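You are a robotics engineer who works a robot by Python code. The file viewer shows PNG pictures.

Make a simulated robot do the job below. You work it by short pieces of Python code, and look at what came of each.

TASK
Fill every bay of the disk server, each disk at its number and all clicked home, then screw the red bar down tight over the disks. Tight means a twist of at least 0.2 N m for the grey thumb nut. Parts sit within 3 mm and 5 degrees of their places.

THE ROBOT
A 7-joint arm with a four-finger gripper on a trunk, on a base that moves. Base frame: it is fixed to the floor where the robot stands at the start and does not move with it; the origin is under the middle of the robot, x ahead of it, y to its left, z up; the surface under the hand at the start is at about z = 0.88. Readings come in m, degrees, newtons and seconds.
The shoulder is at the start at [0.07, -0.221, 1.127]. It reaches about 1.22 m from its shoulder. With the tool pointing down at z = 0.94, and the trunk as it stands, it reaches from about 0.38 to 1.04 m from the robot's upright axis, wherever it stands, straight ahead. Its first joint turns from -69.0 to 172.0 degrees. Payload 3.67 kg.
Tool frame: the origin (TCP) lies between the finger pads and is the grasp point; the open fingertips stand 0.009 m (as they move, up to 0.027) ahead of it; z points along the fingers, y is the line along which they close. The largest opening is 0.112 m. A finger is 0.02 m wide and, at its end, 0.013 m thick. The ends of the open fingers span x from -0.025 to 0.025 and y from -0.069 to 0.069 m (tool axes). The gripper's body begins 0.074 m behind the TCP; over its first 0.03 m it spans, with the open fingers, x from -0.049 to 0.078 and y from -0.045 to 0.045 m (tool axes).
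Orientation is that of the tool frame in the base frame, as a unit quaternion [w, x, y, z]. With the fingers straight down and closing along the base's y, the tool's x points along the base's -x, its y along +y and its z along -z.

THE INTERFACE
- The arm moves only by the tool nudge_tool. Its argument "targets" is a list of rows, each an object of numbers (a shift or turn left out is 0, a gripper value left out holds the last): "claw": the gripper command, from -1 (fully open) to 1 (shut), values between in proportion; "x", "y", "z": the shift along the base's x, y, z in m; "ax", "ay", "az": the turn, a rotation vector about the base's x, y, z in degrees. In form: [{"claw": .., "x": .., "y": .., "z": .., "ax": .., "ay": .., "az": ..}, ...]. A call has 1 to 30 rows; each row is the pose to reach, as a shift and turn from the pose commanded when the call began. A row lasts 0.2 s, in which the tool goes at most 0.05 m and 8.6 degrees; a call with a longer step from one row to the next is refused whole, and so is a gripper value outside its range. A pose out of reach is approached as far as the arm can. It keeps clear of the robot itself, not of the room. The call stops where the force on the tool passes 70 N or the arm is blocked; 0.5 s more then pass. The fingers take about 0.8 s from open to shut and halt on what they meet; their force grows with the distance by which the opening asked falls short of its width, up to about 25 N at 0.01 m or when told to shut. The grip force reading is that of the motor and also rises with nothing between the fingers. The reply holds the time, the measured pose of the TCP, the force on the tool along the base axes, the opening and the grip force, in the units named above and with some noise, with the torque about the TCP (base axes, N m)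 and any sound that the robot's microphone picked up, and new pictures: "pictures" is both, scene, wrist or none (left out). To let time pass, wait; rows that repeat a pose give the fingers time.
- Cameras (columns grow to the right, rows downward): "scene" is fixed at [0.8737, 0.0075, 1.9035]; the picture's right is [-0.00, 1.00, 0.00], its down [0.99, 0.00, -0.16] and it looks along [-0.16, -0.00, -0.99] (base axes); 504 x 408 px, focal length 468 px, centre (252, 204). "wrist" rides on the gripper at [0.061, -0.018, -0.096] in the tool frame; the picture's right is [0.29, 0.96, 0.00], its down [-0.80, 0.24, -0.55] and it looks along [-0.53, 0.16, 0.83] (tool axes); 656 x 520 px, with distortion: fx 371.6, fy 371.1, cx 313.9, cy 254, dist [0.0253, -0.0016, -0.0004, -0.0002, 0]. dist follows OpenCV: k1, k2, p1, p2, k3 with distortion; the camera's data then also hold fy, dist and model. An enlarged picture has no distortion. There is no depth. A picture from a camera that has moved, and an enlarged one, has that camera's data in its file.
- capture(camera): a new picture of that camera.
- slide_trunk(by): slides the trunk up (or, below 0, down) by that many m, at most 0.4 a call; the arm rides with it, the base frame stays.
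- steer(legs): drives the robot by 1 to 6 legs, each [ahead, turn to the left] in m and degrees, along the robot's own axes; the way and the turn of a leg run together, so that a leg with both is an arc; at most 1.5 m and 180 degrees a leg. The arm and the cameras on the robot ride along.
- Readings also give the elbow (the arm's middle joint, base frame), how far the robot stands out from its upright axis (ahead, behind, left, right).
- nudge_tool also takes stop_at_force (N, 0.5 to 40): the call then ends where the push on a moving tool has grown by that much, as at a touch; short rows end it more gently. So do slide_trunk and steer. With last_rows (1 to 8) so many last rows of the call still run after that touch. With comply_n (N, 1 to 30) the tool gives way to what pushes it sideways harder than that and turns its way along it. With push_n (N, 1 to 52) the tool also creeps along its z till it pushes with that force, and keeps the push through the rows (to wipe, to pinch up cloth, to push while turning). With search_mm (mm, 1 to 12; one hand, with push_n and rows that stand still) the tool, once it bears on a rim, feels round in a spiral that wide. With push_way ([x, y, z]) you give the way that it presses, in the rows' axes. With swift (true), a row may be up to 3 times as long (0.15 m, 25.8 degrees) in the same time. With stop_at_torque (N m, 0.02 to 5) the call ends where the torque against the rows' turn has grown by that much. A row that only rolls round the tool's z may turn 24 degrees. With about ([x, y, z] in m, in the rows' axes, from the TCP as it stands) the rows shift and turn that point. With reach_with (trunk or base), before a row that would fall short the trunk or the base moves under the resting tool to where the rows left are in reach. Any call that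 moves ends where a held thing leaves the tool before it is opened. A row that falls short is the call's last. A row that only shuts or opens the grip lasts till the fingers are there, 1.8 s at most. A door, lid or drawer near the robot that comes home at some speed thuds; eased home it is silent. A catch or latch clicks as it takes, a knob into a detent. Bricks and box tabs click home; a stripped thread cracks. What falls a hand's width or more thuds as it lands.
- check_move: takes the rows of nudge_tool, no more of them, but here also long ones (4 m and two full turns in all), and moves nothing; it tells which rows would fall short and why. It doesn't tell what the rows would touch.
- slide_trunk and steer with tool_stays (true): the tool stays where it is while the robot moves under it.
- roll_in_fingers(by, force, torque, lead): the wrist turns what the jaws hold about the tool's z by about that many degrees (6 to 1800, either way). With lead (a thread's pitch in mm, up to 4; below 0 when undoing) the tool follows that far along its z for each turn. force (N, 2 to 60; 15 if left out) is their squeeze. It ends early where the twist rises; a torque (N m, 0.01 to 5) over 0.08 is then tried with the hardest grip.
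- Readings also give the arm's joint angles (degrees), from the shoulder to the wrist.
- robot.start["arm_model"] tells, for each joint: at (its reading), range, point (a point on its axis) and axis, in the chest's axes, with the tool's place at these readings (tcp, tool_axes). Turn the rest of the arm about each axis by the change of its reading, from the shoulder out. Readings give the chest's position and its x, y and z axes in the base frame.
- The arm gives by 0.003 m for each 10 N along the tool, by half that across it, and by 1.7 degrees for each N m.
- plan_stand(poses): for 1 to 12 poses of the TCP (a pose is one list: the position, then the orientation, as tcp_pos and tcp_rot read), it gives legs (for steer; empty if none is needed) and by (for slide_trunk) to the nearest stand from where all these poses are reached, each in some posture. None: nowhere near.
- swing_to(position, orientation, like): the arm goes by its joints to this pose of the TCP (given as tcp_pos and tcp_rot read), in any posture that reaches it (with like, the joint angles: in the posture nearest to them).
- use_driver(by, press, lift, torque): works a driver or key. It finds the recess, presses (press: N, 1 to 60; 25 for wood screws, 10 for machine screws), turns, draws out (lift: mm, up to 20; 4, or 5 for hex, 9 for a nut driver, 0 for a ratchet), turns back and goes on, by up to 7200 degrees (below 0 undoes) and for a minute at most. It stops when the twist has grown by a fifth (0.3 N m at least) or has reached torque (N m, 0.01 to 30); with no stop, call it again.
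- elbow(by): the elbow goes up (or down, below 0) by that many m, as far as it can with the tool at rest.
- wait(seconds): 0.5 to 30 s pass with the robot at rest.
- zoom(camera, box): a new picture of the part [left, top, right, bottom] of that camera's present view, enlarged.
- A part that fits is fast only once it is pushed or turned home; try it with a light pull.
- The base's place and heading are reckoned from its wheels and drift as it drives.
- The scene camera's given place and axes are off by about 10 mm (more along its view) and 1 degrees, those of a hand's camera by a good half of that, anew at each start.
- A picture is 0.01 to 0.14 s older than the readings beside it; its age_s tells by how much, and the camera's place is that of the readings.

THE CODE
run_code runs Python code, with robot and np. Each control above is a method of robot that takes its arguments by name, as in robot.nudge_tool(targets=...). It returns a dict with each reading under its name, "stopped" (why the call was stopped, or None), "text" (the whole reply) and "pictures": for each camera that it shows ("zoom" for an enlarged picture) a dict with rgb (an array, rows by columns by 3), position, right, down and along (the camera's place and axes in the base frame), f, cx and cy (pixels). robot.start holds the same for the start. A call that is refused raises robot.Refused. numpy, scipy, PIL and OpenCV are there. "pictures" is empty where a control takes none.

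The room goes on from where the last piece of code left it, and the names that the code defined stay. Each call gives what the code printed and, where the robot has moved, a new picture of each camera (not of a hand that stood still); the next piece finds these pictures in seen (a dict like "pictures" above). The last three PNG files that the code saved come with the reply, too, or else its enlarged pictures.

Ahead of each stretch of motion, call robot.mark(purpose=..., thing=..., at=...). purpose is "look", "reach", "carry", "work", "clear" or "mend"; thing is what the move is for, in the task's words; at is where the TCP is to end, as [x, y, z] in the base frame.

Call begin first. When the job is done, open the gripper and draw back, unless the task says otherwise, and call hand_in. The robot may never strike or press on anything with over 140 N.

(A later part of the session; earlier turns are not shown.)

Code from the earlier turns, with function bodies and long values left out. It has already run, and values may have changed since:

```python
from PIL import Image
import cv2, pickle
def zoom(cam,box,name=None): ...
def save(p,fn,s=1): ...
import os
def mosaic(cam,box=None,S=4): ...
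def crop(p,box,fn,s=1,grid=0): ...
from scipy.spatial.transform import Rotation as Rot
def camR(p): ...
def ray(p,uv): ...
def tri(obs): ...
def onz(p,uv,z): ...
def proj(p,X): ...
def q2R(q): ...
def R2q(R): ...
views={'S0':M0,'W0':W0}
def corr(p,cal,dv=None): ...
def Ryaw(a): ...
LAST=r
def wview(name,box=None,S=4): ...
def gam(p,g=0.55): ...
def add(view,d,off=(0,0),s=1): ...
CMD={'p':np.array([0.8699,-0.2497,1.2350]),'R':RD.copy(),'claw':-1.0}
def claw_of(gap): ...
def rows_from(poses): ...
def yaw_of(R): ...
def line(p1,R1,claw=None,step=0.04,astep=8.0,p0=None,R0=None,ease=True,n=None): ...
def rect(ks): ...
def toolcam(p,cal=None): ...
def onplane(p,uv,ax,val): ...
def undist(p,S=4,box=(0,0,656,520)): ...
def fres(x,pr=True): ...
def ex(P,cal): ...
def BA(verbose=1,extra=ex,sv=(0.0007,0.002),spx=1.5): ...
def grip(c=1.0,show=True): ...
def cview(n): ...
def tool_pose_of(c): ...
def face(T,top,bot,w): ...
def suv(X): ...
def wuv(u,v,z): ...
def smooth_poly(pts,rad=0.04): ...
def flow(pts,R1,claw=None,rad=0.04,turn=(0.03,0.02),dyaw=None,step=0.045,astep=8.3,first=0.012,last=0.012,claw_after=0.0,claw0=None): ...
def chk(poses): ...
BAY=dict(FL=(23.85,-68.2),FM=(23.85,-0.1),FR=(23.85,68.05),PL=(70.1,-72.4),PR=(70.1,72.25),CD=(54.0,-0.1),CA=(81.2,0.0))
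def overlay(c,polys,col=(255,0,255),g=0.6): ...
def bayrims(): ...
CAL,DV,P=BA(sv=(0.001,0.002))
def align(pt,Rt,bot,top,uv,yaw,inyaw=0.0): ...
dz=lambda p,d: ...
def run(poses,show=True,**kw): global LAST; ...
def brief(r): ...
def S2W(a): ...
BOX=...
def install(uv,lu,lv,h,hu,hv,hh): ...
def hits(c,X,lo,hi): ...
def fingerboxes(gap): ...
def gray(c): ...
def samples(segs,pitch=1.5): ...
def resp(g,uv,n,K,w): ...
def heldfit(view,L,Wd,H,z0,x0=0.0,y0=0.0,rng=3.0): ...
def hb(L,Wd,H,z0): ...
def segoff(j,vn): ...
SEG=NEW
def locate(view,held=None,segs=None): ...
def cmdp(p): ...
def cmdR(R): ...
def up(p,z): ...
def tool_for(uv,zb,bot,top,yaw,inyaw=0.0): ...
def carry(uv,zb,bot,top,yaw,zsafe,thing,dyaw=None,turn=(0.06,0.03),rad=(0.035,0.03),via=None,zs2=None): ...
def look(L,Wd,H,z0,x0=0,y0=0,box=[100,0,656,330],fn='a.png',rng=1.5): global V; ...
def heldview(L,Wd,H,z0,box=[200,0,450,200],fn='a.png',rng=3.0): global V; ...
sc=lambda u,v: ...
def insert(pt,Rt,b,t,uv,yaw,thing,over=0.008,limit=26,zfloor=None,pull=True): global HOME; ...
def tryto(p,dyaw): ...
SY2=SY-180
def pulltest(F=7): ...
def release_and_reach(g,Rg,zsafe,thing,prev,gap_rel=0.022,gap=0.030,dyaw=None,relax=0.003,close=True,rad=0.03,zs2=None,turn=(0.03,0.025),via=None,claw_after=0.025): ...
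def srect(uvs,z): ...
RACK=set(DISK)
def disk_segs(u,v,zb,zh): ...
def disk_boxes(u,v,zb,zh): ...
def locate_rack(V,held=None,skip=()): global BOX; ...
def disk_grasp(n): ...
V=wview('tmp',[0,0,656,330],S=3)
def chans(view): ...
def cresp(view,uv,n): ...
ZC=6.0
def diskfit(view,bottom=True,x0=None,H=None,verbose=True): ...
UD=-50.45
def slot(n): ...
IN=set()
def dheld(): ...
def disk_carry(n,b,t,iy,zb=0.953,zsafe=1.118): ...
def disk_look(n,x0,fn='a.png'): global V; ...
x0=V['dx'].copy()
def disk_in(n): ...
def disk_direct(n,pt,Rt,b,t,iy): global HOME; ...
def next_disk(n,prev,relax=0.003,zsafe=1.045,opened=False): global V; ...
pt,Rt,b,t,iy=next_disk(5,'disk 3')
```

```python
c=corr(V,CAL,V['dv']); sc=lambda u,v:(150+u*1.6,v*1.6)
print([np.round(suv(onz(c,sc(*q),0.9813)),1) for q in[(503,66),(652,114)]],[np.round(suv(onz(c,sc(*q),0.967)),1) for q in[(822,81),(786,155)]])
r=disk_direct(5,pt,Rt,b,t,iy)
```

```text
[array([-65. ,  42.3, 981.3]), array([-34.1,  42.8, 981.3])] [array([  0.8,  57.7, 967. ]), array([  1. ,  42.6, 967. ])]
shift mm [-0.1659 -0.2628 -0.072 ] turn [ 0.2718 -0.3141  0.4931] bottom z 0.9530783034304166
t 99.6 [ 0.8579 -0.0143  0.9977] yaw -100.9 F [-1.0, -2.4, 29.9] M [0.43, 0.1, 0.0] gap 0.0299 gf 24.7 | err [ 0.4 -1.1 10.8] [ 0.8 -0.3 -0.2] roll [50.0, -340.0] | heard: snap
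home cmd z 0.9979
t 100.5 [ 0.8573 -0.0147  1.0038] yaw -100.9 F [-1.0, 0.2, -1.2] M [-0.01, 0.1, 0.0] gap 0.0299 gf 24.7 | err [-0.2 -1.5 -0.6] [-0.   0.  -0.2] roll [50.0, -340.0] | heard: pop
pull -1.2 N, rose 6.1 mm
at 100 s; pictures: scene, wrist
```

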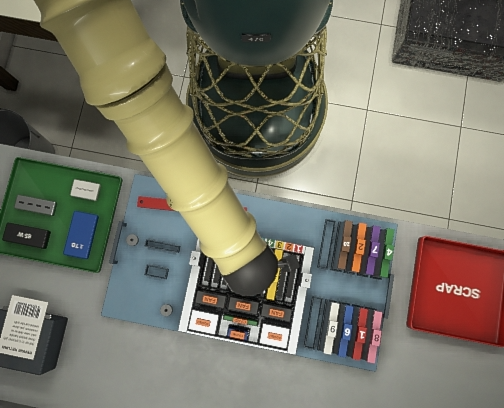

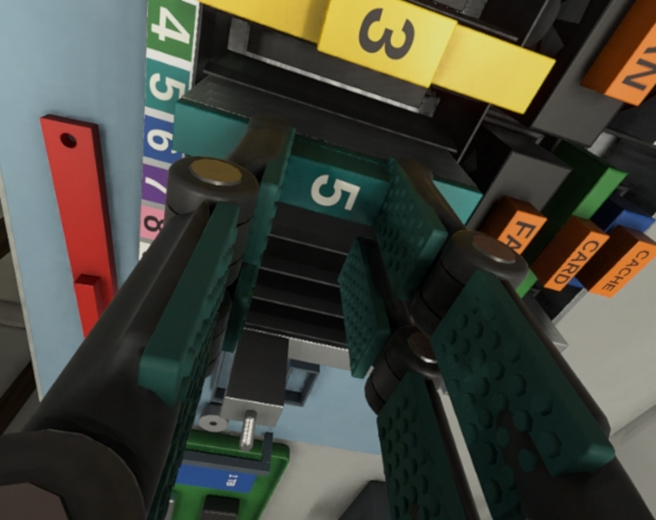

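```python
def pulltest(d=0.0022):
    z0=LAST['tcp_pos'][2]; q=up(CMD['p'],z0+0.0006+d)
    r=run([(up(q,z0-0.001),CMD['R'],None),(q,CMD['R'],None),(q,CMD['R'],None)]); print('pull %.1f N, rose %.1f mm'%(r['force'][2],(r['tcp_pos'][2]-z0)*1000)); return r
robot.mark(purpose='mend',thing='disk 5',at=HOME.tolist())
Ra=CMD['R'].copy(); p1=dz(HOME,0.020)
r=run(line(p1,Ra,None,n=2,ease=False),show=False)
r=run(line(dz(HOME,-0.009),Ra,None,step=0.005,ease=False),stop_at_force=32)
if 'snap' in r['text']: r=pulltest()
```

```text
t 102.6 [ 0.8577 -0.0149  0.9977] yaw -100.9 F [-1.3, -2.0, 24.1] M [0.31, 0.1, 0.04] gap 0.0299 gf 25.1 | err [ 0.2 -1.7  8.8] [ 0.7 -0.3 -0.2] roll [50.0, -340.0] | heard: snap
t 103.4 [ 0.8578 -0.0146  0.9979] yaw -101.0 F [2.4, 0.8, -3.6] M [0.02, -0.08, 0.02] gap 0.0299 gf 24.9 | err [ 0.3 -1.4 -2.6] [ 0.  -0.2 -0.3] roll [50.0, -340.0]
pull -3.6 N, rose 0.2 mm
at 103 s; pictures: scene, wrist
```

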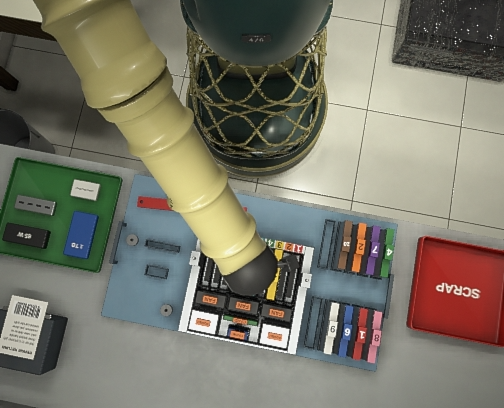

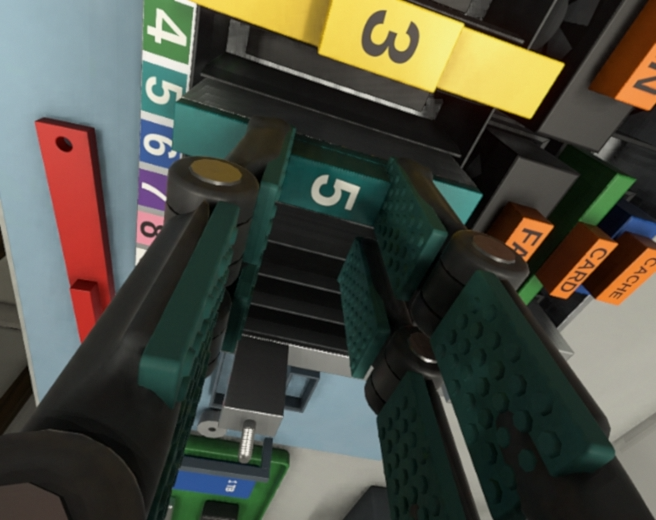

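```python
robot.mark(purpose='work',thing='disk 5',at=list(LAST['tcp_pos']))
q=dz(CMD['p'],0.0015); r=run([(q,CMD['R'],None),(q,CMD['R'],None)])
pt,Rt,b,t,iy=disk_look(5,V['dx'],fn='b.png'); os.remove('b.png')
def fit_static(V,c,segs,rng=2.0,name=''):
    Xs,N,K,I,Tn=samples(segs,1.0); vis=np.ones(len(Xs),bool); pt,Rt=tool_pose_of(c) if V['kind']=='wrist' else (None,None)
    uv=proj(c,S2W(Xs)); H,W=V['rgb'].shape[:2]; vis&=(uv[:,0]>30)&(uv[:,1]>30)&(uv[:,0]<W-30)&(uv[:,1]<H-30)
    if pt is not None:
        for lo,hi in fingerboxes(V['gap']): vis&=~hits(toolcam(V)['position']*1000,(S2W(Xs)-pt)@Rt*1000,lo,hi)
    Xs,I,Tn,uv=Xs[vis],I[vis],Tn[vis],uv[vis]
    t2=proj(c,S2W(Xs+Tn))-uv; n2=np.stack([-t2[:,1],t2[:,0]],1); n2/=np.linalg.norm(n2,axis=1)[:,None]; wt=np.minimum(1/np.bincount(I)[I],1/8.)
    f=lambda d:(np.clip(cresp(V,proj(c,S2W(Xs+d)),n2),0,0.4)*wt).sum()
    best=max((f(np.array([a,b,z])),(a,b,z)) for a in np.arange(-rng,rng+.01,.25) for b in np.arange(-rng,rng+.01,.25) for z in np.arange(-3,3.1,.5))
    print(name,'offset',best[1],'score %.2f'%best[0],len(Xs)); return np.array(best[1])
c=corr(V,CAL,V['dv']); fit_static(V,c,disk_segs(*slot(3),967,981.3),name='disk3')
```

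```text
t 103.8 [ 0.8578 -0.0146  0.9979] yaw -101.0 F [3.3, 1.4, -8.0] M [0.08, -0.05, -0.01] gap 0.0299 gf 24.3 | err [ 0.3 -1.4 -4.1] [ 0.  -0.2 -0.3] roll [50.0, -340.0]
tmp (990, 1968, 3) mount [ 0.0599 -0.0191 -0.0979]
locate: 110/170 pts rms 0.91 px dv [ 1.71  1.89 -0.41] [ 0.   -0.    0.01]
disk: top [13.45  0.37 29.02] bottom [15.45  0.02 98.99] inyaw 0.15 score 1.77 [0.21 0.3  0.17 0.3  0.3  0.   0.2  0.29 0.27 0.02 0.02]
true-cmd [ 0.53 -0.28 -2.6 ] [ 0.06 -0.14 -0.34] bottom uv [-51.32  10.21 900.13] top uv [-51.     9.56 970.13] slot [-50.45  10.09] yaw err -0.05
disk3 offset (np.float64(-0.5), np.float64(-0.5), np.float64(2.0)) score 2.84 162
at 104 s; pictures: scene, wrist, 389_zoom.png, 390_zoom.png, 391_zoom.png
```

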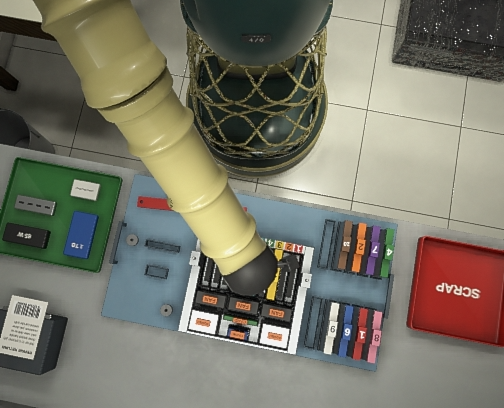

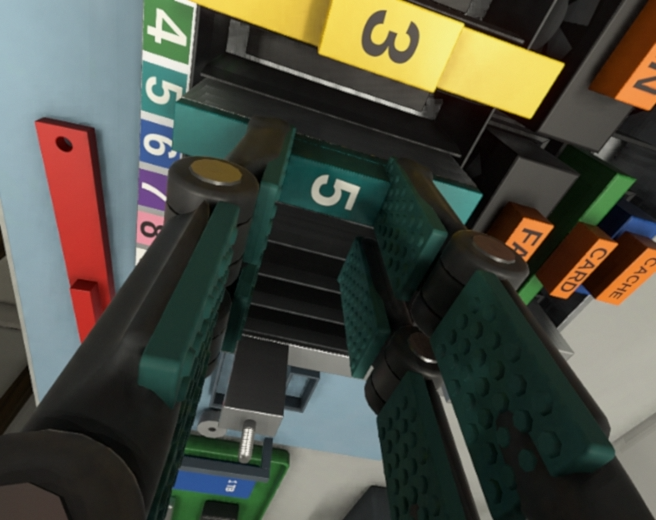

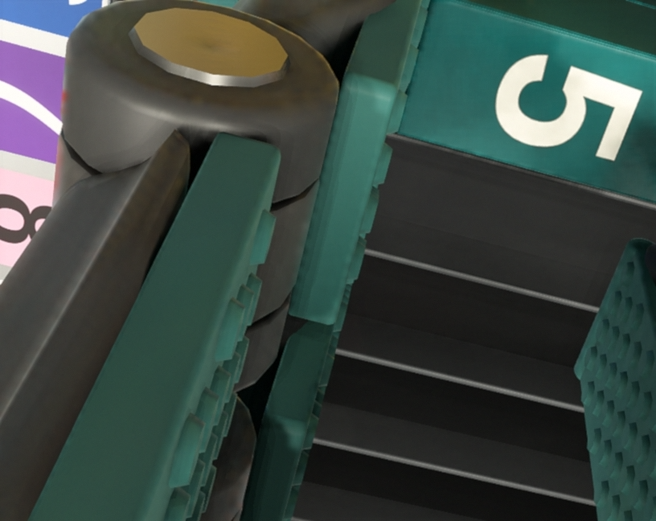

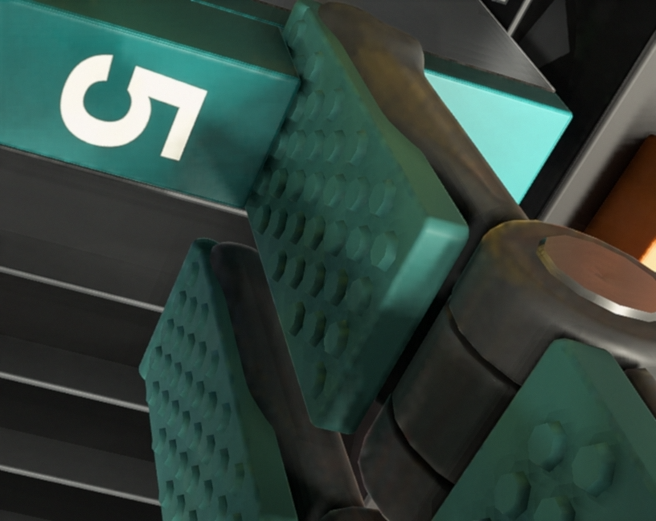

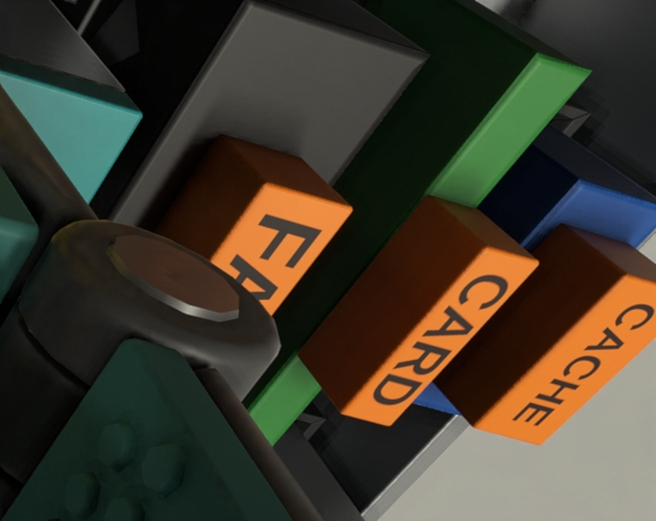

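```python
UD=-50.7; ZBI,ZHI=969.0,983.3
BOX[:]=[bx for bx in BOX if not (abs(bx[1][2]-966.8)<.01 or abs(bx[1][2]-981.1)<.01)]
def disk_in(n):
    IN.add(n); u,v=slot(n); BOX.extend(disk_boxes(u,v,ZBI,ZHI))
IN.clear(); disk_in(3); disk_in(5)
def disk_look(n,x0,fn='a.png'):
    global V
    V=wview('tmp',[0,0,656,330],S=3); del views['tmp']
    S=list(SEG)
    for m in IN:
        if m!=n: S+=disk_segs(*slot(m),ZBI,ZHI)
    pt,Rt=locate(V,dheld(),segs=S); b,t,iy=diskfit(V,True,x0)
    a=V['ov'][:800,150:1750]; Image.fromarray(a).resize((a.shape[1]*5//8,a.shape[0]*5//8)).save(fn)
    print('true-cmd',np.round((pt-CMD['p'])*1000,2),np.round(np.degrees(Rot.from_matrix(Rt@CMD['R'].T).as_rotvec()),2),'bottom uv',np.round(suv(pt+Rt@b/1000),2),'top uv',np.round(suv(pt+Rt@t/1000),2),'slot',np.round(slot(n),2),'yaw err %.2f'%(yaw_of(Rt)-iy-SY2))
    return pt,Rt,b,t,iy
def dheld(): return [((5,-53,17),(27,53,107))]
HT=np.array([15,0,19.5]); BR=np.radians([-0.1,-0.05,-0.3]); BP=np.array([0.0013,-0.0001,0.0])
def next_disk(n,prev,relax=0.003,zsafe=1.045,opened=False,zb=0.955):
    global V
    g,Rg=disk_grasp(n)
    if not opened:
        r=release_and_reach(g,Rg,zsafe,'disk %d'%n,prev,gap_rel=0.038,gap=0.044,relax=relax,rad=[0.022,0.025],claw_after=0.035)
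    else:
        ps=flow([up(CMD['p'],zsafe),up(g,zsafe),g],Rg,claw_of(0.044),rad=[0.022,0.025],claw_after=0.045,claw0=CMD['claw'],last=0.008)+[(g,Rg,claw_of(0.044)),(g,Rg,1.0)]
        assert chk(ps); robot.mark(purpose='reach',thing='disk %d'%n,at=g.tolist()); r=run(ps)
    assert 0.028<r['finger_gap']<0.032, 'grip'
    V=wview('tmp',[150,0,520,280],S=3); del views['tmp']
    b,t,iy=diskfit(V,bottom=False,x0=[0,0,HT[2]-17.3,0,0,0]); save(V['ov'],'a.png')
    assert abs(t[0]-15.4)<3.4 and abs(t[2]-HT[2]-14)<3.5 and abs(b[0]-t[0]-1.8)<2.5 and abs(b[1]-t[1])<3, 'seat'
    x0=V['dx'].copy(); b[0]=t[0]+1.83
    r=disk_carry(n,b,t,iy,zb=zb,zsafe=1.121)
    return disk_look(n,x0)
pt,Rt,b,t,iy=next_disk(9,'disk 5',zsafe=1.05)
```

```text
9 rows: every row is in reach
t 107.3 [0.9708 0.1356 0.9943] yaw -100.9 F [-1.2, -0.4, 1.3] M [0.03, 0.0, 0.05] gap 0.0298 gf 24.8 | err [-1.2 -2.1 -0.1] [-0.1 -0.  -0.1] mean force: [-0.84, 0.23, 0.41] | roll [20.0, -340.0]
tmp (840, 1110, 3) mount [ 0.0605 -0.018  -0.0972]
disk: top [15.61  0.13 33.5 ] bottom [ 17.47  -0.11 103.48] inyaw -0.03 score 1.67 [0.28 0.3  0.16 0.18 0.23 0.   0.18 0.3  0.25]
13 rows: every row is in reach
t 110.5 [ 0.8414 -0.0946  1.0573] yaw -101.0 F [-0.3, -0.7, -2.2] M [-0.04, 0.02, -0.03] gap 0.0298 gf 25.2 | err [-0.  -1.1 -1.6] [-0.1  0.2 -0.1] roll [70.0, -340.0]
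tmp (990, 1968, 3) mount [ 0.0619 -0.0172 -0.0964]
locate: 220/253 pts rms 0.99 px dv [ 0.48 -0.14  0.35] [-0.   -0.01 -0.04]
disk: top [15.61  0.08 33.42] bottom [ 17.18   0.09 103.4 ] inyaw 0.01 score 2.29 [0.3  0.28 0.25 0.14 0.3  0.   0.28 0.29 0.29 0.15 0.22]
true-cmd [ 1.19 -0.42 -0.93] [-0.07  0.31 -0.25] bottom uv [-51.21 -70.86 954.14] top uv [ -51.02  -70.55 1024.14] slot [-50.7 -70.2] yaw err 0.01
at 110 s; pictures: scene, wrist, a.png
```

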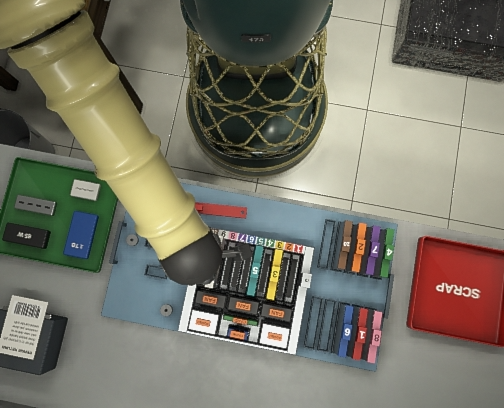

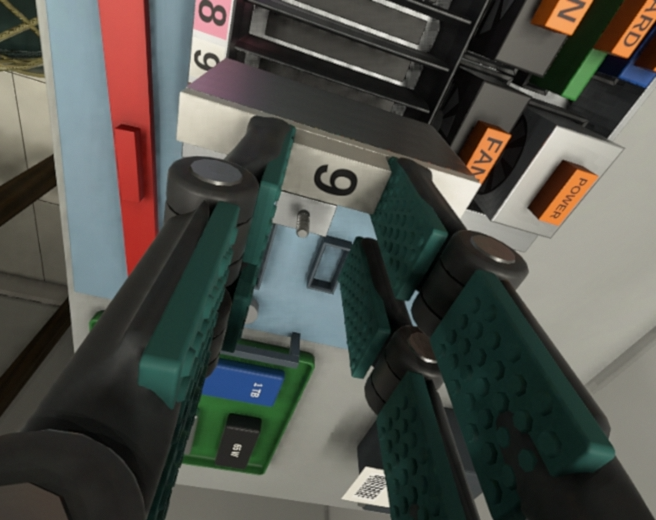

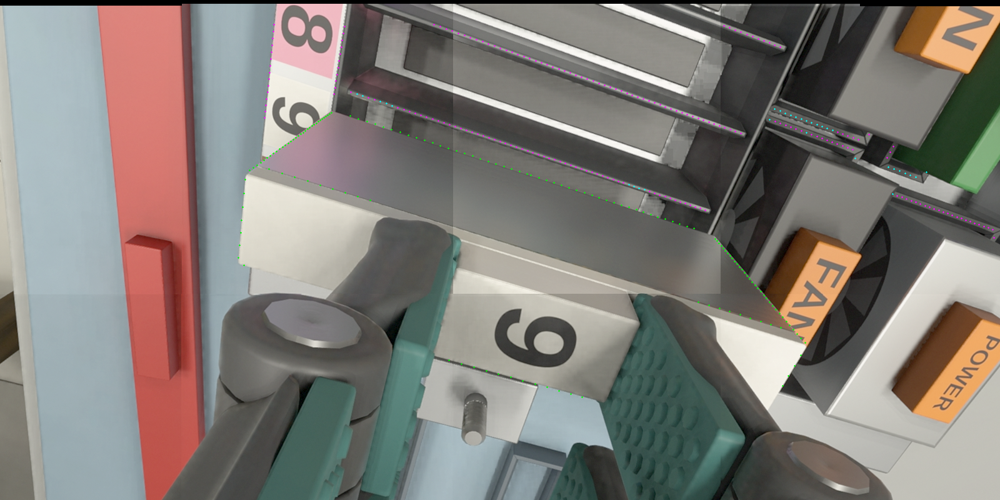

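```python
def disk_push(n,pt,Rt,b,t,iy,zclear=0.9855,pull=False):
    global HOME
    pa,Ra,zb=align(pt,Rt,b,t,slot(n),SY2,iy)
    ztrue=zb+(Ra@(np.array(b)/1000))[2]*-1       # true height of the TCP at pa
    rel=dz(pa,zclear+0.0274-ztrue); HOME=dz(pa,ZBI/1000+0.0278-ztrue); p1=dz(pa,-0.005)
    robot.mark(purpose='carry',thing='disk %d'%n,at=rel.tolist())
    r=run([(p1,Ra,None)]+line(rel,Ra,None,p0=p1,R0=Ra,step=0.005,ease=False),stop_at_force=14)
    if r['stopped']: return r
    robot.mark(purpose='work',thing='disk %d'%n,at=HOME.tolist())
    c=claw_of(0.038)
    r=run([(rel,Ra,c)]+line(dz(HOME,-0.009),Ra,c,p0=rel,R0=Ra,step=0.005,ease=False),stop_at_force=32)
    print('push home cmd z %.4f'%HOME[2])
    if 'snap' in r['text']:
        disk_in(n)
        if pull:
            q=up(CMD['p'],r['tcp_pos'][2]+0.004); r=run([(q,Ra,c),(q,Ra,c),(q,Ra,1.0)])
            z0=r['tcp_pos'][2]; q=dz(q,0.003); r=run([(q,Ra,None),(q,Ra,None),(q,Ra,None)]); print('pull %.1f N, rose %.1f mm'%(r['force'][2],(r['tcp_pos'][2]-z0)*1000))
    return r
r=disk_push(9,pt,Rt,b,t,iy,zclear=0.986,pull=True)
```

```text
shift mm [ 0.2606  0.1561 -0.0654] turn [ 0.2226 -0.1996 -0.0125] bottom z 0.9541421169766944
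t 112.8 [ 0.8417 -0.0955  1.0132] yaw -101.0 F [-0.3, 0.6, -1.7] M [-0.04, 0.0, 0.02] gap 0.0298 gf 24.5 | err [ 0.  -2.2 -1.2] [-0.   0.1 -0.2] roll [70.0, -340.0]
t 114.8 [ 0.841  -0.0963  0.9974] yaw -101.0 F [-1.5, -1.5, 24.1] M [0.38, 0.12, 0.02] gap 0.0381 gf 2.3 | err [-0.7 -3.   8.6] [ 0.8 -0.1 -0.1] roll [70.0, -340.0] | heard: snap
push home cmd z 0.9978
t 115.9 [ 0.8414 -0.0956  1.0001] yaw -100.9 F [-0.9, 1.3, 0.8] M [-0.03, 0.02, -0.01] gap 0.0302 gf 24.8 | err [-0.3 -2.3 -1.3] [-0.3  0.2 -0. ] mean force: [-0.47, 0.52, 0.28] | roll [70.0, -340.0]
t 116.7 [ 0.8424 -0.095   1.0023] yaw -100.9 F [-0.3, 0.2, -2.7] M [-0.02, 0.05, 0.02] gap 0.0302 gf 24.7 | err [ 0.7 -1.7 -2.1] [-0.3  0.2 -0. ] mean force: [-0.49, 0.02, -1.36] | roll [70.0, -340.0] | heard: pop
pull -2.7 N, rose 2.2 mm
at 117 s; pictures: scene, wrist
```

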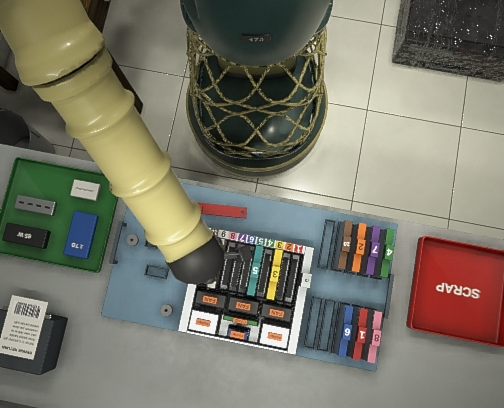

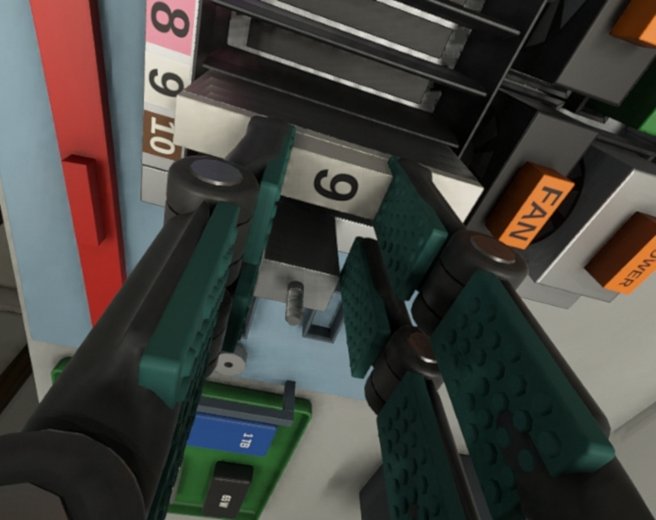

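```python
def repress(thing,zhome,lift=0.020,over=0.009,d=0.0035):
    Ra=CMD['R'].copy(); h=up(CMD['p'],zhome)
    robot.mark(purpose='mend',thing=thing,at=h.tolist())
    run(line(dz(h,lift),Ra,None,n=2,ease=False),show=False)
    r=run(line(dz(h,-over),Ra,None,step=0.005,ease=False),stop_at_force=32)
    if 'snap' in r['text']:
        robot.mark(purpose='work',thing=thing,at=h.tolist()); r=pulltest(d)
    return r
r=repress('disk 9',1.0013)
```

```text
t 119.1 [ 0.841  -0.0939  0.9993] yaw -100.9 F [0.5, -0.5, 16.7] M [0.17, -0.06, 0.07] gap 0.0302 gf 24.8 | err [-0.7 -0.6  7. ] [ 0.3 -0.3 -0. ] roll [70.0, -340.0] | heard: snap
t 119.8 [ 0.8411 -0.0937  0.9994] yaw -101.0 F [3.3, 0.8, -8.3] M [-0.01, -0.15, -0.02] gap 0.0302 gf 24.6 | err [-0.6 -0.4 -4. ] [-0.  -0.1 -0.1] roll [70.0, -340.0]
pull -8.3 N, rose 0.1 mm
at 120 s; pictures: scene, wrist
```

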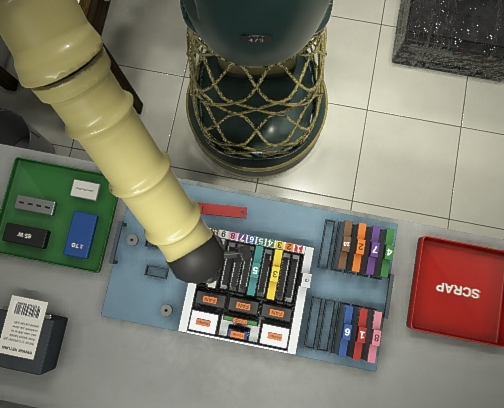

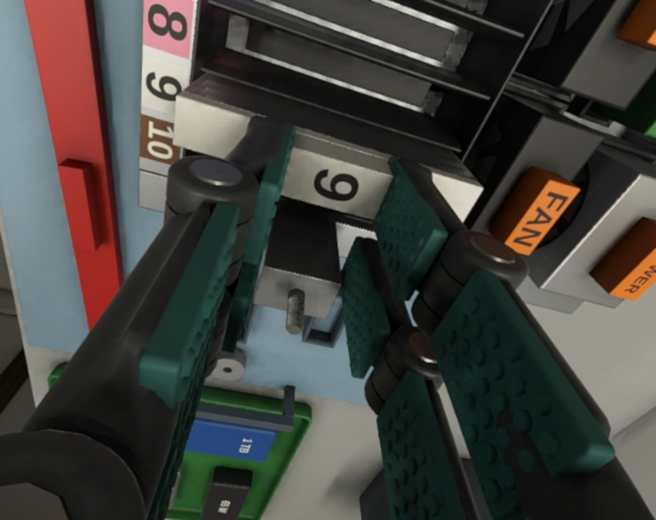

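```python
RV=cmdR(Ryaw(SY2))
def retest(uv,z,thing,prev,zsafe,gap_rel,gap,rad=(0.015,0.015),d=0.004):
    g=cmdp(wuv(*uv,z))
    r=release_and_reach(g,RV,zsafe,thing,prev,gap_rel=gap_rel,gap=gap,relax=0.0035,rad=list(rad),claw_after=0.04 if gap_rel>0.03 else 0.02,turn=(0.04,0.02))
    assert 0.010<r['finger_gap']<0.014 and abs(r['force'][2])<6
    robot.mark(purpose='work',thing=thing,at=g.tolist())
    z0=r['tcp_pos'][2]; q=dz(g,d); r=run([(dz(g,d/2),RV,None),(q,RV,None),(q,RV,None)]); print('pull %.1f N, rose %.1f mm'%(r['force'][2],(r['tcp_pos'][2]-z0)*1000))
    return r
r=retest(BAY['PL'],0.994,'power unit','disk 9',1.05,0.038,0.024)
```

```text
8 rows: every row is in reach
t 123.0 [ 0.961  -0.1067  0.9923] yaw -101.0 F [-0.4, 1.0, 0.3] M [0.03, 0.0, -0.05] gap 0.0117 gf 25.0 | err [-1.4 -2.2 -1.7] [ 0.2  0.3 -0.2] mean force: [-0.15, 0.29, 0.47] | roll [70.0, -330.0]
t 123.7 [ 0.9613 -0.1066  0.9925] yaw -101.0 F [-1.3, -0.3, -11.1] M [-0.1, 0.05, -0.03] gap 0.0117 gf 25.2 | err [-1.1 -2.1 -5.5] [-0.1  0.4 -0.2] roll [70.0, -330.0]
pull -11.1 N, rose 0.2 mm
at 124 s; pictures: scene, wrist
```

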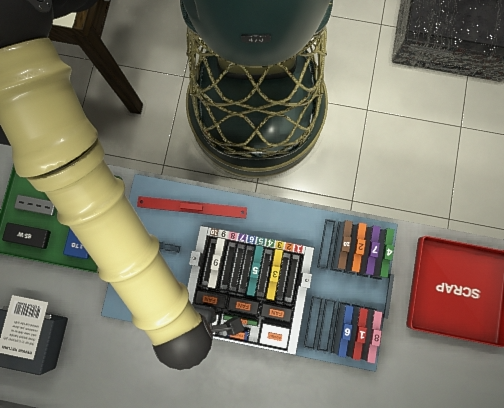

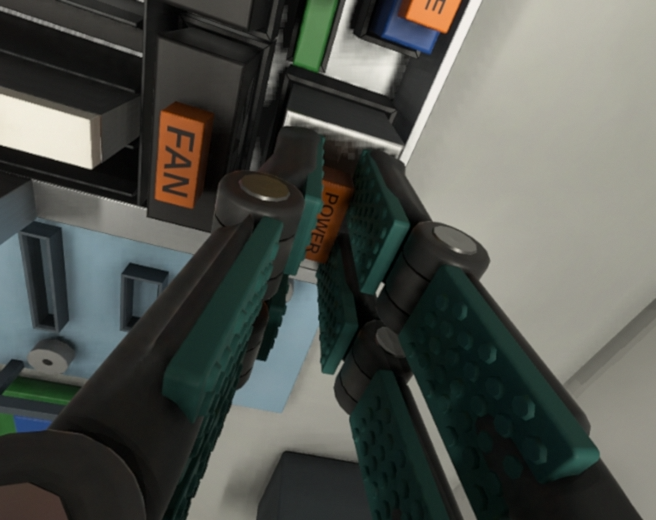

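```python
BP=np.array([0.0008,-0.0007,-0.0008])
r=retest((BAY['FM'][0]+0.4,BAY['FM'][1]),0.9885,'fan','power unit',1.025,0.020,0.018,d=0.0033)
if 'pop' not in r['text']:
    r=retest(BAY['PR'],0.9938,'power unit','fan',1.025,0.018,0.024,d=0.0038)
```

```text
6 rows: every row is in reach
t 126.6 [ 0.9326 -0.0254  0.9898] yaw -101.0 F [-0.3, -0.2, -0.3] M [-0.04, -0.04, -0.01] gap 0.012 gf 24.8 | err [ 0.8 -1.2  0.5] [-0.  -0.1 -0.2] mean force: [0.08, -0.23, -0.19] | roll [60.0, -340.0]
t 127.3 [ 0.9323 -0.0255  0.9899] yaw -101.0 F [1.6, 1.1, -7.3] M [0.03, -0.1, 0.0] gap 0.012 gf 25.3 | err [ 0.5 -1.3 -2.7] [ 0.  -0.2 -0.2] roll [60.0, -340.0]
pull -7.3 N, rose 0.1 mm
6 rows: every row is in reach
t 130.4 [0.9892 0.0387 0.9933] yaw -100.9 F [-0.6, 0.6, 0.2] M [-0.06, 0.0, 0.01] gap 0.012 gf 24.9 | err [-1.6  0.8 -1.3] [-0.2  0.  -0.1] mean force: [-0.13, 0.38, -0.1] | roll [50.0, -330.0]
t 131.1 [0.9895 0.0382 0.9935] yaw -100.9 F [-0.7, 2.5, -8.3] M [0.17, 0.01, -0.02] gap 0.012 gf 24.7 | err [-1.3  0.3 -4.9] [ 0.3  0.4 -0.1] roll [50.0, -330.0]
pull -8.3 N, rose 0.2 mm
at 131 s; pictures: scene, wrist
```

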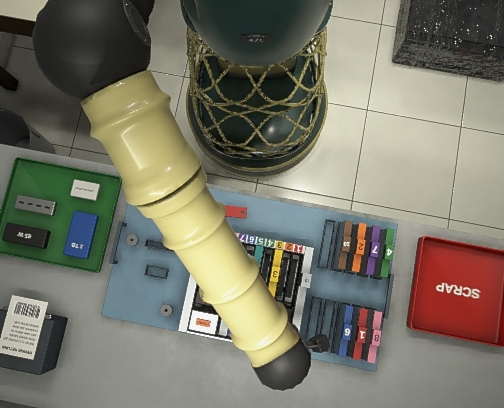

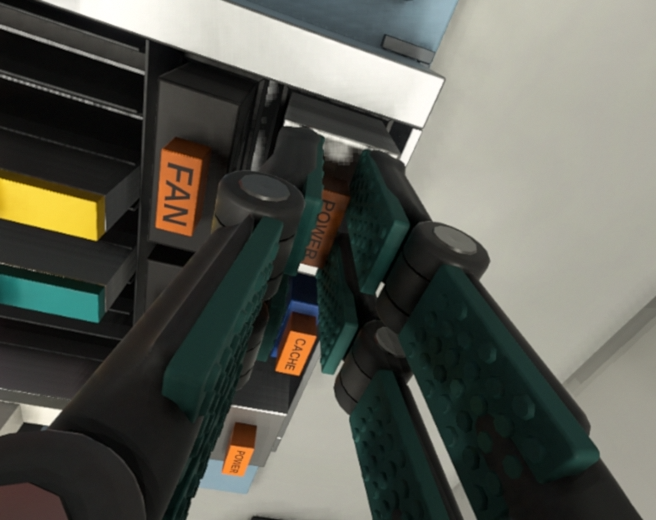

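```python
q=dz(CMD['p'],0.001); r=run([(q,CMD['R'],None),(q,CMD['R'],None)])
TH=27.0
RDK=Ryaw(SY2)@Rot.from_euler('y',-TH,degrees=True).as_matrix(); L2T=Rot.from_euler('y',TH,degrees=True)
HT=np.array([25,0,27.5])+L2T.apply([-5.3,0,-9.0]); TOP0=HT+L2T.apply([0,0,14.3]); print(HT,TOP0,RDK[:,2])
def tryposes(L):
    return robot.check_move(targets=rows_from([(p,R,None) for p,R in L]))['text'][:260]
for n in (6,1,8,10,2,7,4):
    g,Rg=disk_grasp(n); s_=cmdp(wuv(*slot(n),ZHI/1000)-RDK@HT/1000)
    print(n,tryposes([(dz(CMD['p'],0.06),CMD['R']),(up(g,1.06),Rg),(g,Rg),(up(g,1.125),Rg),(up(s_,1.125),Rg),(dz(s_,-0.01),Rg)]))
```

```text
t 131.6 [0.9893 0.0393 0.9926] yaw -100.9 F [-0.1, 0.7, -11.2] M [0.12, 0.03, 0.0] gap 0.012 gf 25.1 | err [-1.5  1.4 -6.8] [ 0.2  0.5 -0.1] roll [50.0, -330.0]
[16.1918  0.     21.8871] [22.6838  0.     34.6285] [-0.0874 -0.4455 -0.891 ]
6 every row is in reach
1 every row is in reach
8 every row is in reach
10 every row is in reach
2 every row is in reach
7 every row is in reach
4 every row is in reach
at 132 s; pictures: scene, wrist
```

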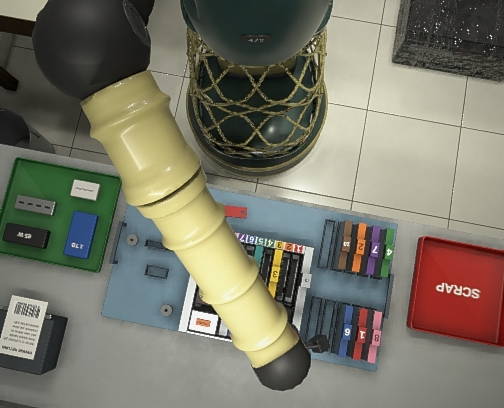

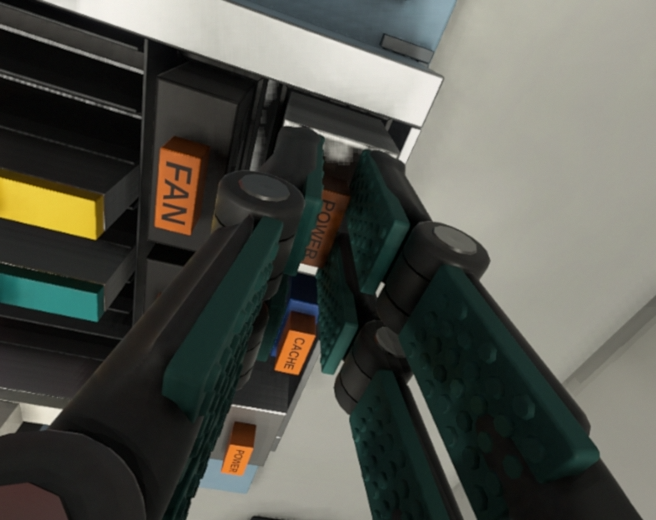

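```python
def diskfit(view,bottom=True,x0=None,verbose=True):
    H=70.0; T=toolcam(view)
    def pts(x,Q): return (L2T.apply(Rot.from_rotvec(x[3:6]).apply(Q)+x[:3])+TOP0)/1000
    segs=[]
    for s in(-1,1):
        segs+=[((-6.5,s*50,0),(6.5,s*50,0),'a',0),((-7.5,s*36,0),(-7.5,s*49,0),'a',0),((7.5,s*50,1),(7.5,s*50,H-3 if bottom else 30),'a',0),((7.5,s*30,ZC),(7.5,s*48,ZC),'a',0)]
    segs+=[((-7.5,-12,-14.3),(-7.5,12,-14.3),'a',0),((7.5,-12,-14.3),(7.5,12,-14.3),'a',0),((7.5,-12,ZC),(7.5,12,ZC),'a',0)]
    if bottom: segs+=[((7.5,-46,H),(7.5,0,H),'a',0),((7.5,0,H),(7.5,46,H),'a',0)]
    Q,_,K,I,Tn=samples(segs,1.0); x=np.zeros(6) if x0 is None else np.array(x0,float)
    g_=view['gap']*500; vis=np.ones(len(Q),bool)
    for s in(-1,1):
        for (y0,y1,z0,z1) in((g_,g_+14,-8,28),(g_,g_+21,-28,-6)):
            vis&=~hits(T['position']*1000,pts(x,Q)*1000,(-26,min(s*y0,s*y1),z0),(26,max(s*y0,s*y1),z1))
    uv=proj(T,pts(x,Q)); Hh,Ww=view['rgb'].shape[:2]; vis&=(uv[:,0]>30)&(uv[:,1]>35)&(uv[:,0]<Ww-30)&(uv[:,1]<Hh-30)
    Q,I,Tn=Q[vis],I[vis],Tn[vis]
    uv=proj(T,pts(x,Q)); t2=proj(T,pts(x,Q+Tn))-uv; n2=np.stack([-t2[:,1],t2[:,0]],1); n2/=np.linalg.norm(n2,axis=1)[:,None]
    cnt=np.bincount(I)[I]; wt=np.minimum(1/cnt,1/8.)
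    def score(x): return (np.clip(cresp(view,proj(T,pts(x,Q)),n2),0,0.3)*wt).sum()
    from scipy.optimize import minimize
    best=[]
    for dx in np.arange(-3.5,3.6,0.35):
        for dy in(-0.6,0,0.6):
            for dzz in np.arange(-2.8,2.9,0.4):
                for rx in np.radians([-1.4,-0.7,0,0.7,1.4]):
                    y=x+[dx,dy,dzz,rx,0,0]; best.append((score(y),tuple(y)))
    best.sort(reverse=True); res=[]; sc_=np.array([1,1,1,.02,.02,.02])
    for _,xi in best[:10]:
        xi=np.array(xi)/sc_
        for rep in range(2):
            s=minimize(lambda y:-score(y*sc_)+0.02*(y[4]**2),xi,method='Nelder-Mead',options=dict(initial_simplex=np.vstack([xi,xi+0.4*np.eye(6)]),xatol=.02,fatol=1e-4)); xi=s.x
        res.append((s.fun,tuple(s.x*sc_)))
    x=np.array(min(res)[1])
    rr=cresp(view,proj(T,pts(x,Q)),n2)
    if verbose: print('disk: shift',np.round(x[:3],2),'turn',np.round(np.degrees(x[3:]),2),'score %.2f'%score(x),np.round([np.clip(rr[I==j],0,.3).mean() if (I==j).any() else 0 for j in range(len(segs))],2))
    a_=view.get('ov'); a_=gam(view,0.6)['rgb'].copy() if a_ is None else a_
    for q in proj(T,pts(x,Q))[::2]: cv2.circle(a_,(int(q[0]),int(q[1])),1,(0,255,0),-1)
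    view['ov']=a_
    return x
def disk_frame(x):
    Rp=(L2T*Rot.from_rotvec(x[3:6])).as_matrix(); top=(L2T.apply(x[:3])+TOP0)/1000
    return top+Rp@np.array([0,0,0.070]),top,Rp
def showov(V,fn='a.png',box=(150,0,1750,900),k=0.625):
    a=V['ov'][box[1]:box[3],box[0]:box[2]]; Image.fromarray(a).resize((int(a.shape[1]*k),int(a.shape[0]*k))).save(fn)
def take_disk(n,prev,gap_rel=0.038,zsafe=1.055,relax=0.004):
    global V
    g,Rg=disk_grasp(n)
    r=release_and_reach(g,Rg,zsafe,'disk %d'%n,prev,gap_rel=gap_rel,gap=0.043,relax=relax,rad=[0.022,0.025],claw_after=0.035)
    V=wview('tmp',[0,0,656,330],S=3); del views['tmp']
    x=diskfit(V,bottom=False); showov(V)
    assert 0.028<r['finger_gap']<0.032, 'grip'
    return x
BP=np.array([0.0013,0.0003,-0.0005])
x=take_disk(6,'power unit',gap_rel=0.022,zsafe=1.045,relax=0.005)
```

```text
8 rows: every row is in reach
t 134.9 [0.9793 0.1733 1.0007] yaw -101.2 F [-0.8, 0.1, 0.1] M [0.01, -0.03, -0.01] gap 0.0298 gf 25.1 | err [-0.1 -2.4 -1.2] [-0.3  0.  -0.4] mean force: [-0.2, 0.18, 0.02] | roll [20.0, -330.0]
tmp (990, 1968, 3) mount [ 0.0624 -0.0186 -0.0967]
disk: shift [ 0.36 -0.1  -1.38] turn [-0.63 -0.19 -0.61] score 2.35 [0.3  0.27 0.2  0.28 0.3  0.3  0.19 0.24 0.16 0.27 0.01]
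at 135 s; pictures: scene, wrist, a.png
```

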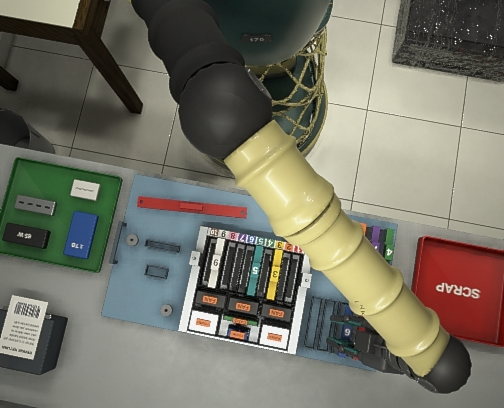

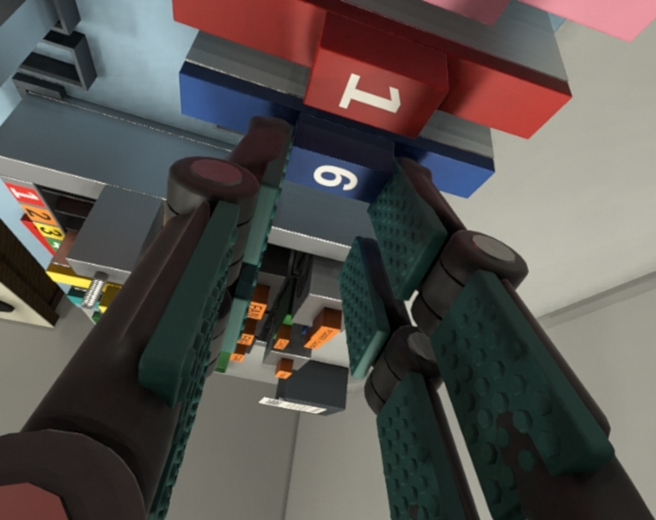

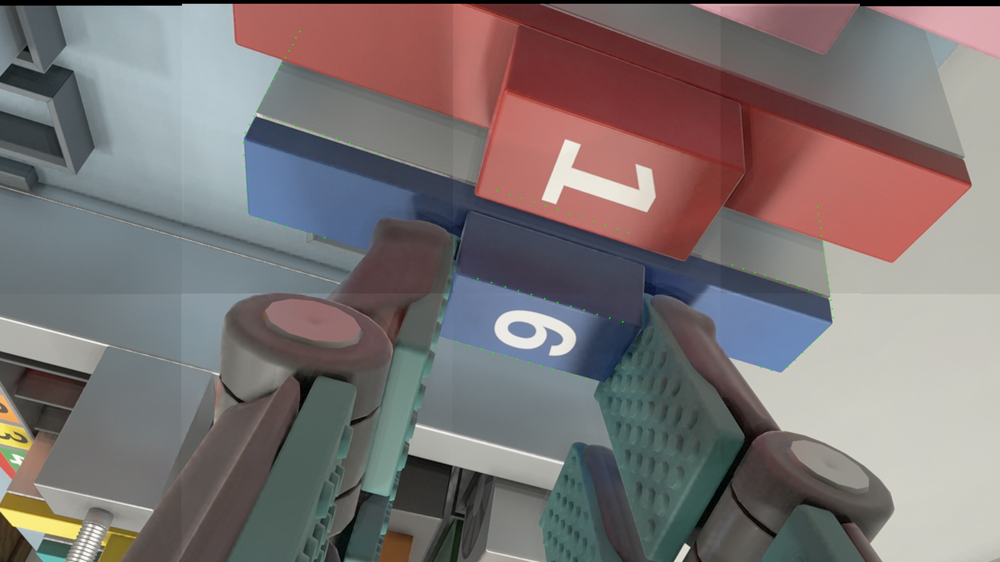

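```python
def disk_pose(n,x,zb):
    bot,top,Rp=disk_frame(x); Rw=Ryaw(SY2)@Rp.T
    return wuv(*slot(n),zb)-Rw@bot,Rw
def disk_carry(n,x,zb=0.956,zsafe=1.127):
    RACK.discard(n); x=x.copy(); x[4]=0
    pw,Rw=disk_pose(n,x,zb); pw=cmdp(pw); Rw=cmdR(Rw)
    ps=flow([up(CMD['p'],zsafe),up(pw,zsafe),pw],Rw,None,rad=[0.03,0.025],turn=(0.08,0.05),last=0.008,first=0.010)
    assert chk(ps)
    robot.mark(purpose='carry',thing='disk %d'%n,at=dz(pw,0.899-zb).tolist())
    return run(ps)
def dheld():
    out=[]
    for z in np.arange(-12,73,6):
        c=L2T.apply([0,0,z])+TOP0; hw=53 if z>-3 else 17; out.append((tuple(c-[10,hw,5]),tuple(c+[10,hw,5])))
    return out
def mod_segs():
    S=[]
    for k,(lu,lv,z) in dict(FL=(25,60,957),FM=(25,60,957),FR=(25,60,957),PL=(38,54,964),PR=(38,54,964)).items():
        u,v=BAY[k]
        for s in(-1,1): S+=[((u+s*lu/2,v-lv/2+2,z),(u+s*lu/2,v+lv/2-2,z),'a',(1,0,0)),((u-lu/2+2,v+s*lv/2,z),(u+lu/2-2,v+s*lv/2,z),'a',(0,1,0))]
    return S
def post_segs():
    S=[]
    for s in(-1,1):
        for vv in(104.9,122.0): S.append(((-63,s*vv,984.2),(-38,s*vv,984.2),'a',(0,1,0)))
        for uu in(-64.1,-36.8): S.append(((uu,s*106,984.2),(uu,s*121,984.2),'a',(1,0,0)))
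    return S
def disk_look(n,x0):
    global V
    V=wview('tmp',[0,0,656,400],S=3); del views['tmp']
    S=list(SEG)+post_segs()
    for m in IN:
        if m!=n: S+=disk_segs(*slot(m),ZBI,ZHI)
    pt,Rt=locate(V,dheld(),segs=S); x=diskfit(V,True,x0); showov(V,box=(0,0,1968,1100),k=0.55)
    bot,top,Rp=disk_frame(x)
    print('true-cmd',np.round((pt-CMD['p'])*1000,2),np.round(np.degrees(Rot.from_matrix(Rt@CMD['R'].T).as_rotvec()),2),'bottom uv',np.round(suv(pt+Rt@bot),2),'top uv',np.round(suv(pt+Rt@top),2),'slot',np.round(slot(n),2),'yaw err %.2f'%(yaw_of(Rt@Rp)-SY2))
    return pt,Rt,x
r=disk_carry(6,x)
pt,Rt,x=disk_look(6,x)
```

```text
12 rows: every row is in reach
t 137.8 [ 0.8556 -0.0286  1.0655] yaw -101.4 F [-0.2, 0.5, -1.4] M [0.01, 0.03, 0.0] gap 0.0298 gf 25.2 | err [-0.  -3.3 -0.8] [-0.2  0.   0.1] roll [30.0, -340.0]
tmp (1200, 1968, 3) mount [ 0.0613 -0.0193 -0.0961]
locate: 100/106 pts rms 1.24 px dv [2.04 2.5  0.05] [-0.01 -0.01 -0.01]
disk: shift [ 0.16 -0.09 -1.32] turn [-0.65  0.01 -0.34] score 2.79 [0.27 0.3  0.13 0.3  0.3  0.23 0.26 0.28 0.26 0.21 0.19 0.   0.19]
true-cmd [ 0.65 -0.2  -0.9 ] [-0.14 -0.07 -0.06] bottom uv [-51.18 -10.85 955.54] top uv [ -51.24  -10.82 1025.54] slot [-50.7   -9.98] yaw err -0.03
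at 138 s; pictures: scene, wrist, a.png
```

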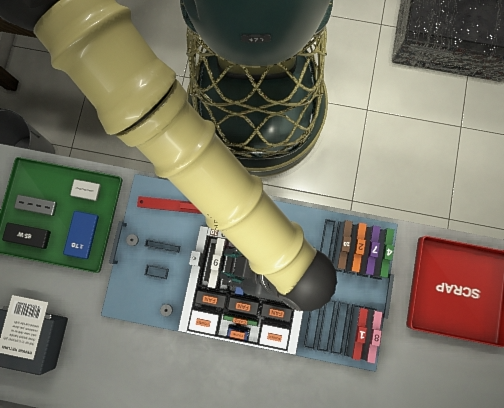

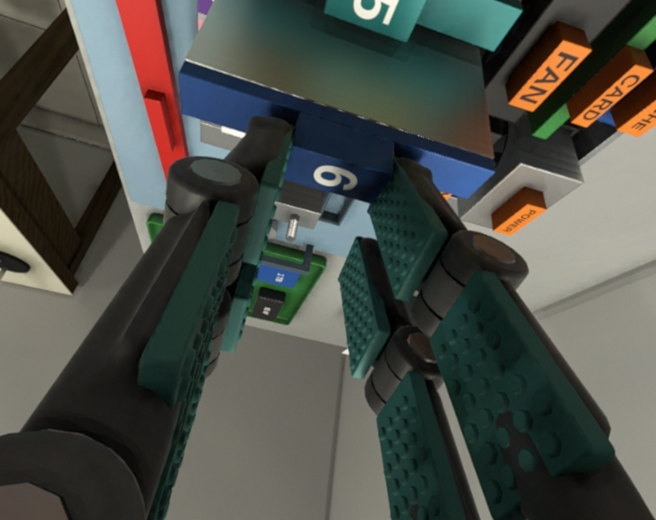

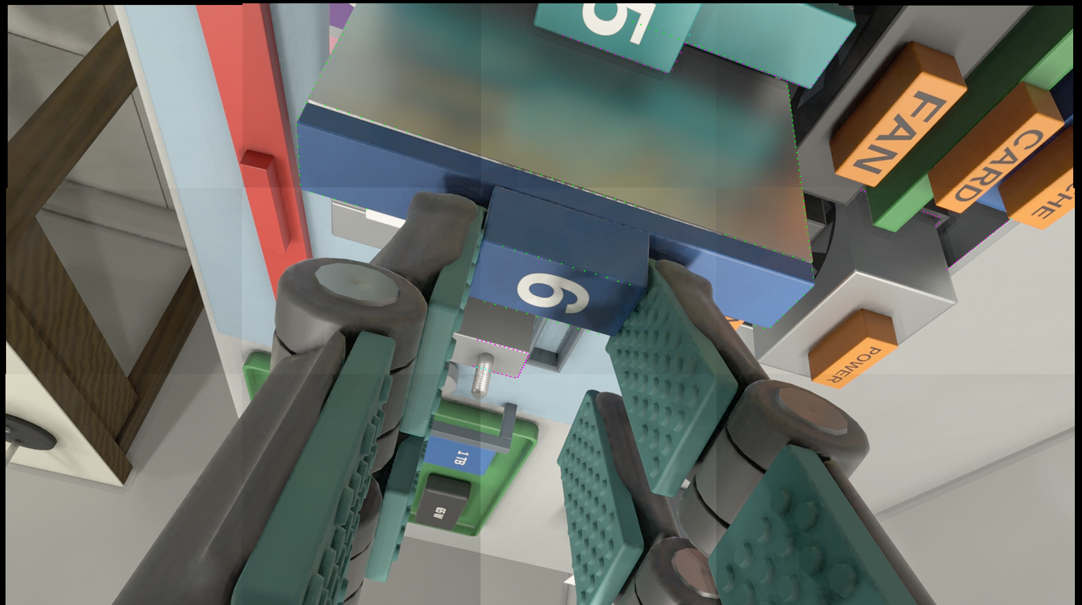

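```python
def disk_insert(n,pt,Rt,x,d=0.0033):
    global HOME
    bot,top,Rp=disk_frame(x); zb=(pt+Rt@bot)[2]
    pw,Rw=disk_pose(n,x,zb); pa=CMD['p']+pw-pt; Ra=Rw@Rt.T@CMD['R']
    print('shift',np.round((pw-pt)*1000,2),'turn',np.round(np.degrees(Rot.from_matrix(Rw@Rt.T).as_rotvec()),2))
    HOME=dz(pa,0.899-zb); p1=dz(pa,-0.005)
    robot.mark(purpose='work',thing='disk %d'%n,at=HOME.tolist())
    r=run([(p1,Ra,None)]+line(dz(HOME,-0.009),Ra,None,p0=p1,R0=Ra,step=0.005,ease=False),stop_at_force=30)
    print('home cmd z %.4f'%HOME[2])
    if 'snap' in r['text']:
        r=pulltest(d)
        if 'pop' not in r['text']: disk_in(n)
    return r
r=disk_insert(6,pt,Rt,x)
```

```text
shift [ 0.72  0.69 -0.  ] turn [0.03 0.04 0.03]
t 141.0 [ 0.8547 -0.027   1.0085] yaw -101.3 F [-0.6, -4.3, 15.9] M [-0.09, 0.0, 0.01] gap 0.0298 gf 24.9 | err [-1.7 -2.4  7.8] [-0.2 -0.3  0.1] roll [30.0, -350.0] | heard: snap
home cmd z 1.0097
t 141.8 [ 0.8559 -0.0276  1.0122] yaw -101.2 F [-0.3, -0.4, -1.2] M [0.01, -0.04, -0.02] gap 0.0298 gf 24.5 | err [-0.5 -3.  -0.2] [-0.1 -0.2  0.1] roll [30.0, -350.0] | heard: pop
pull -1.2 N, rose 3.7 mm
at 142 s; pictures: scene, wrist
```

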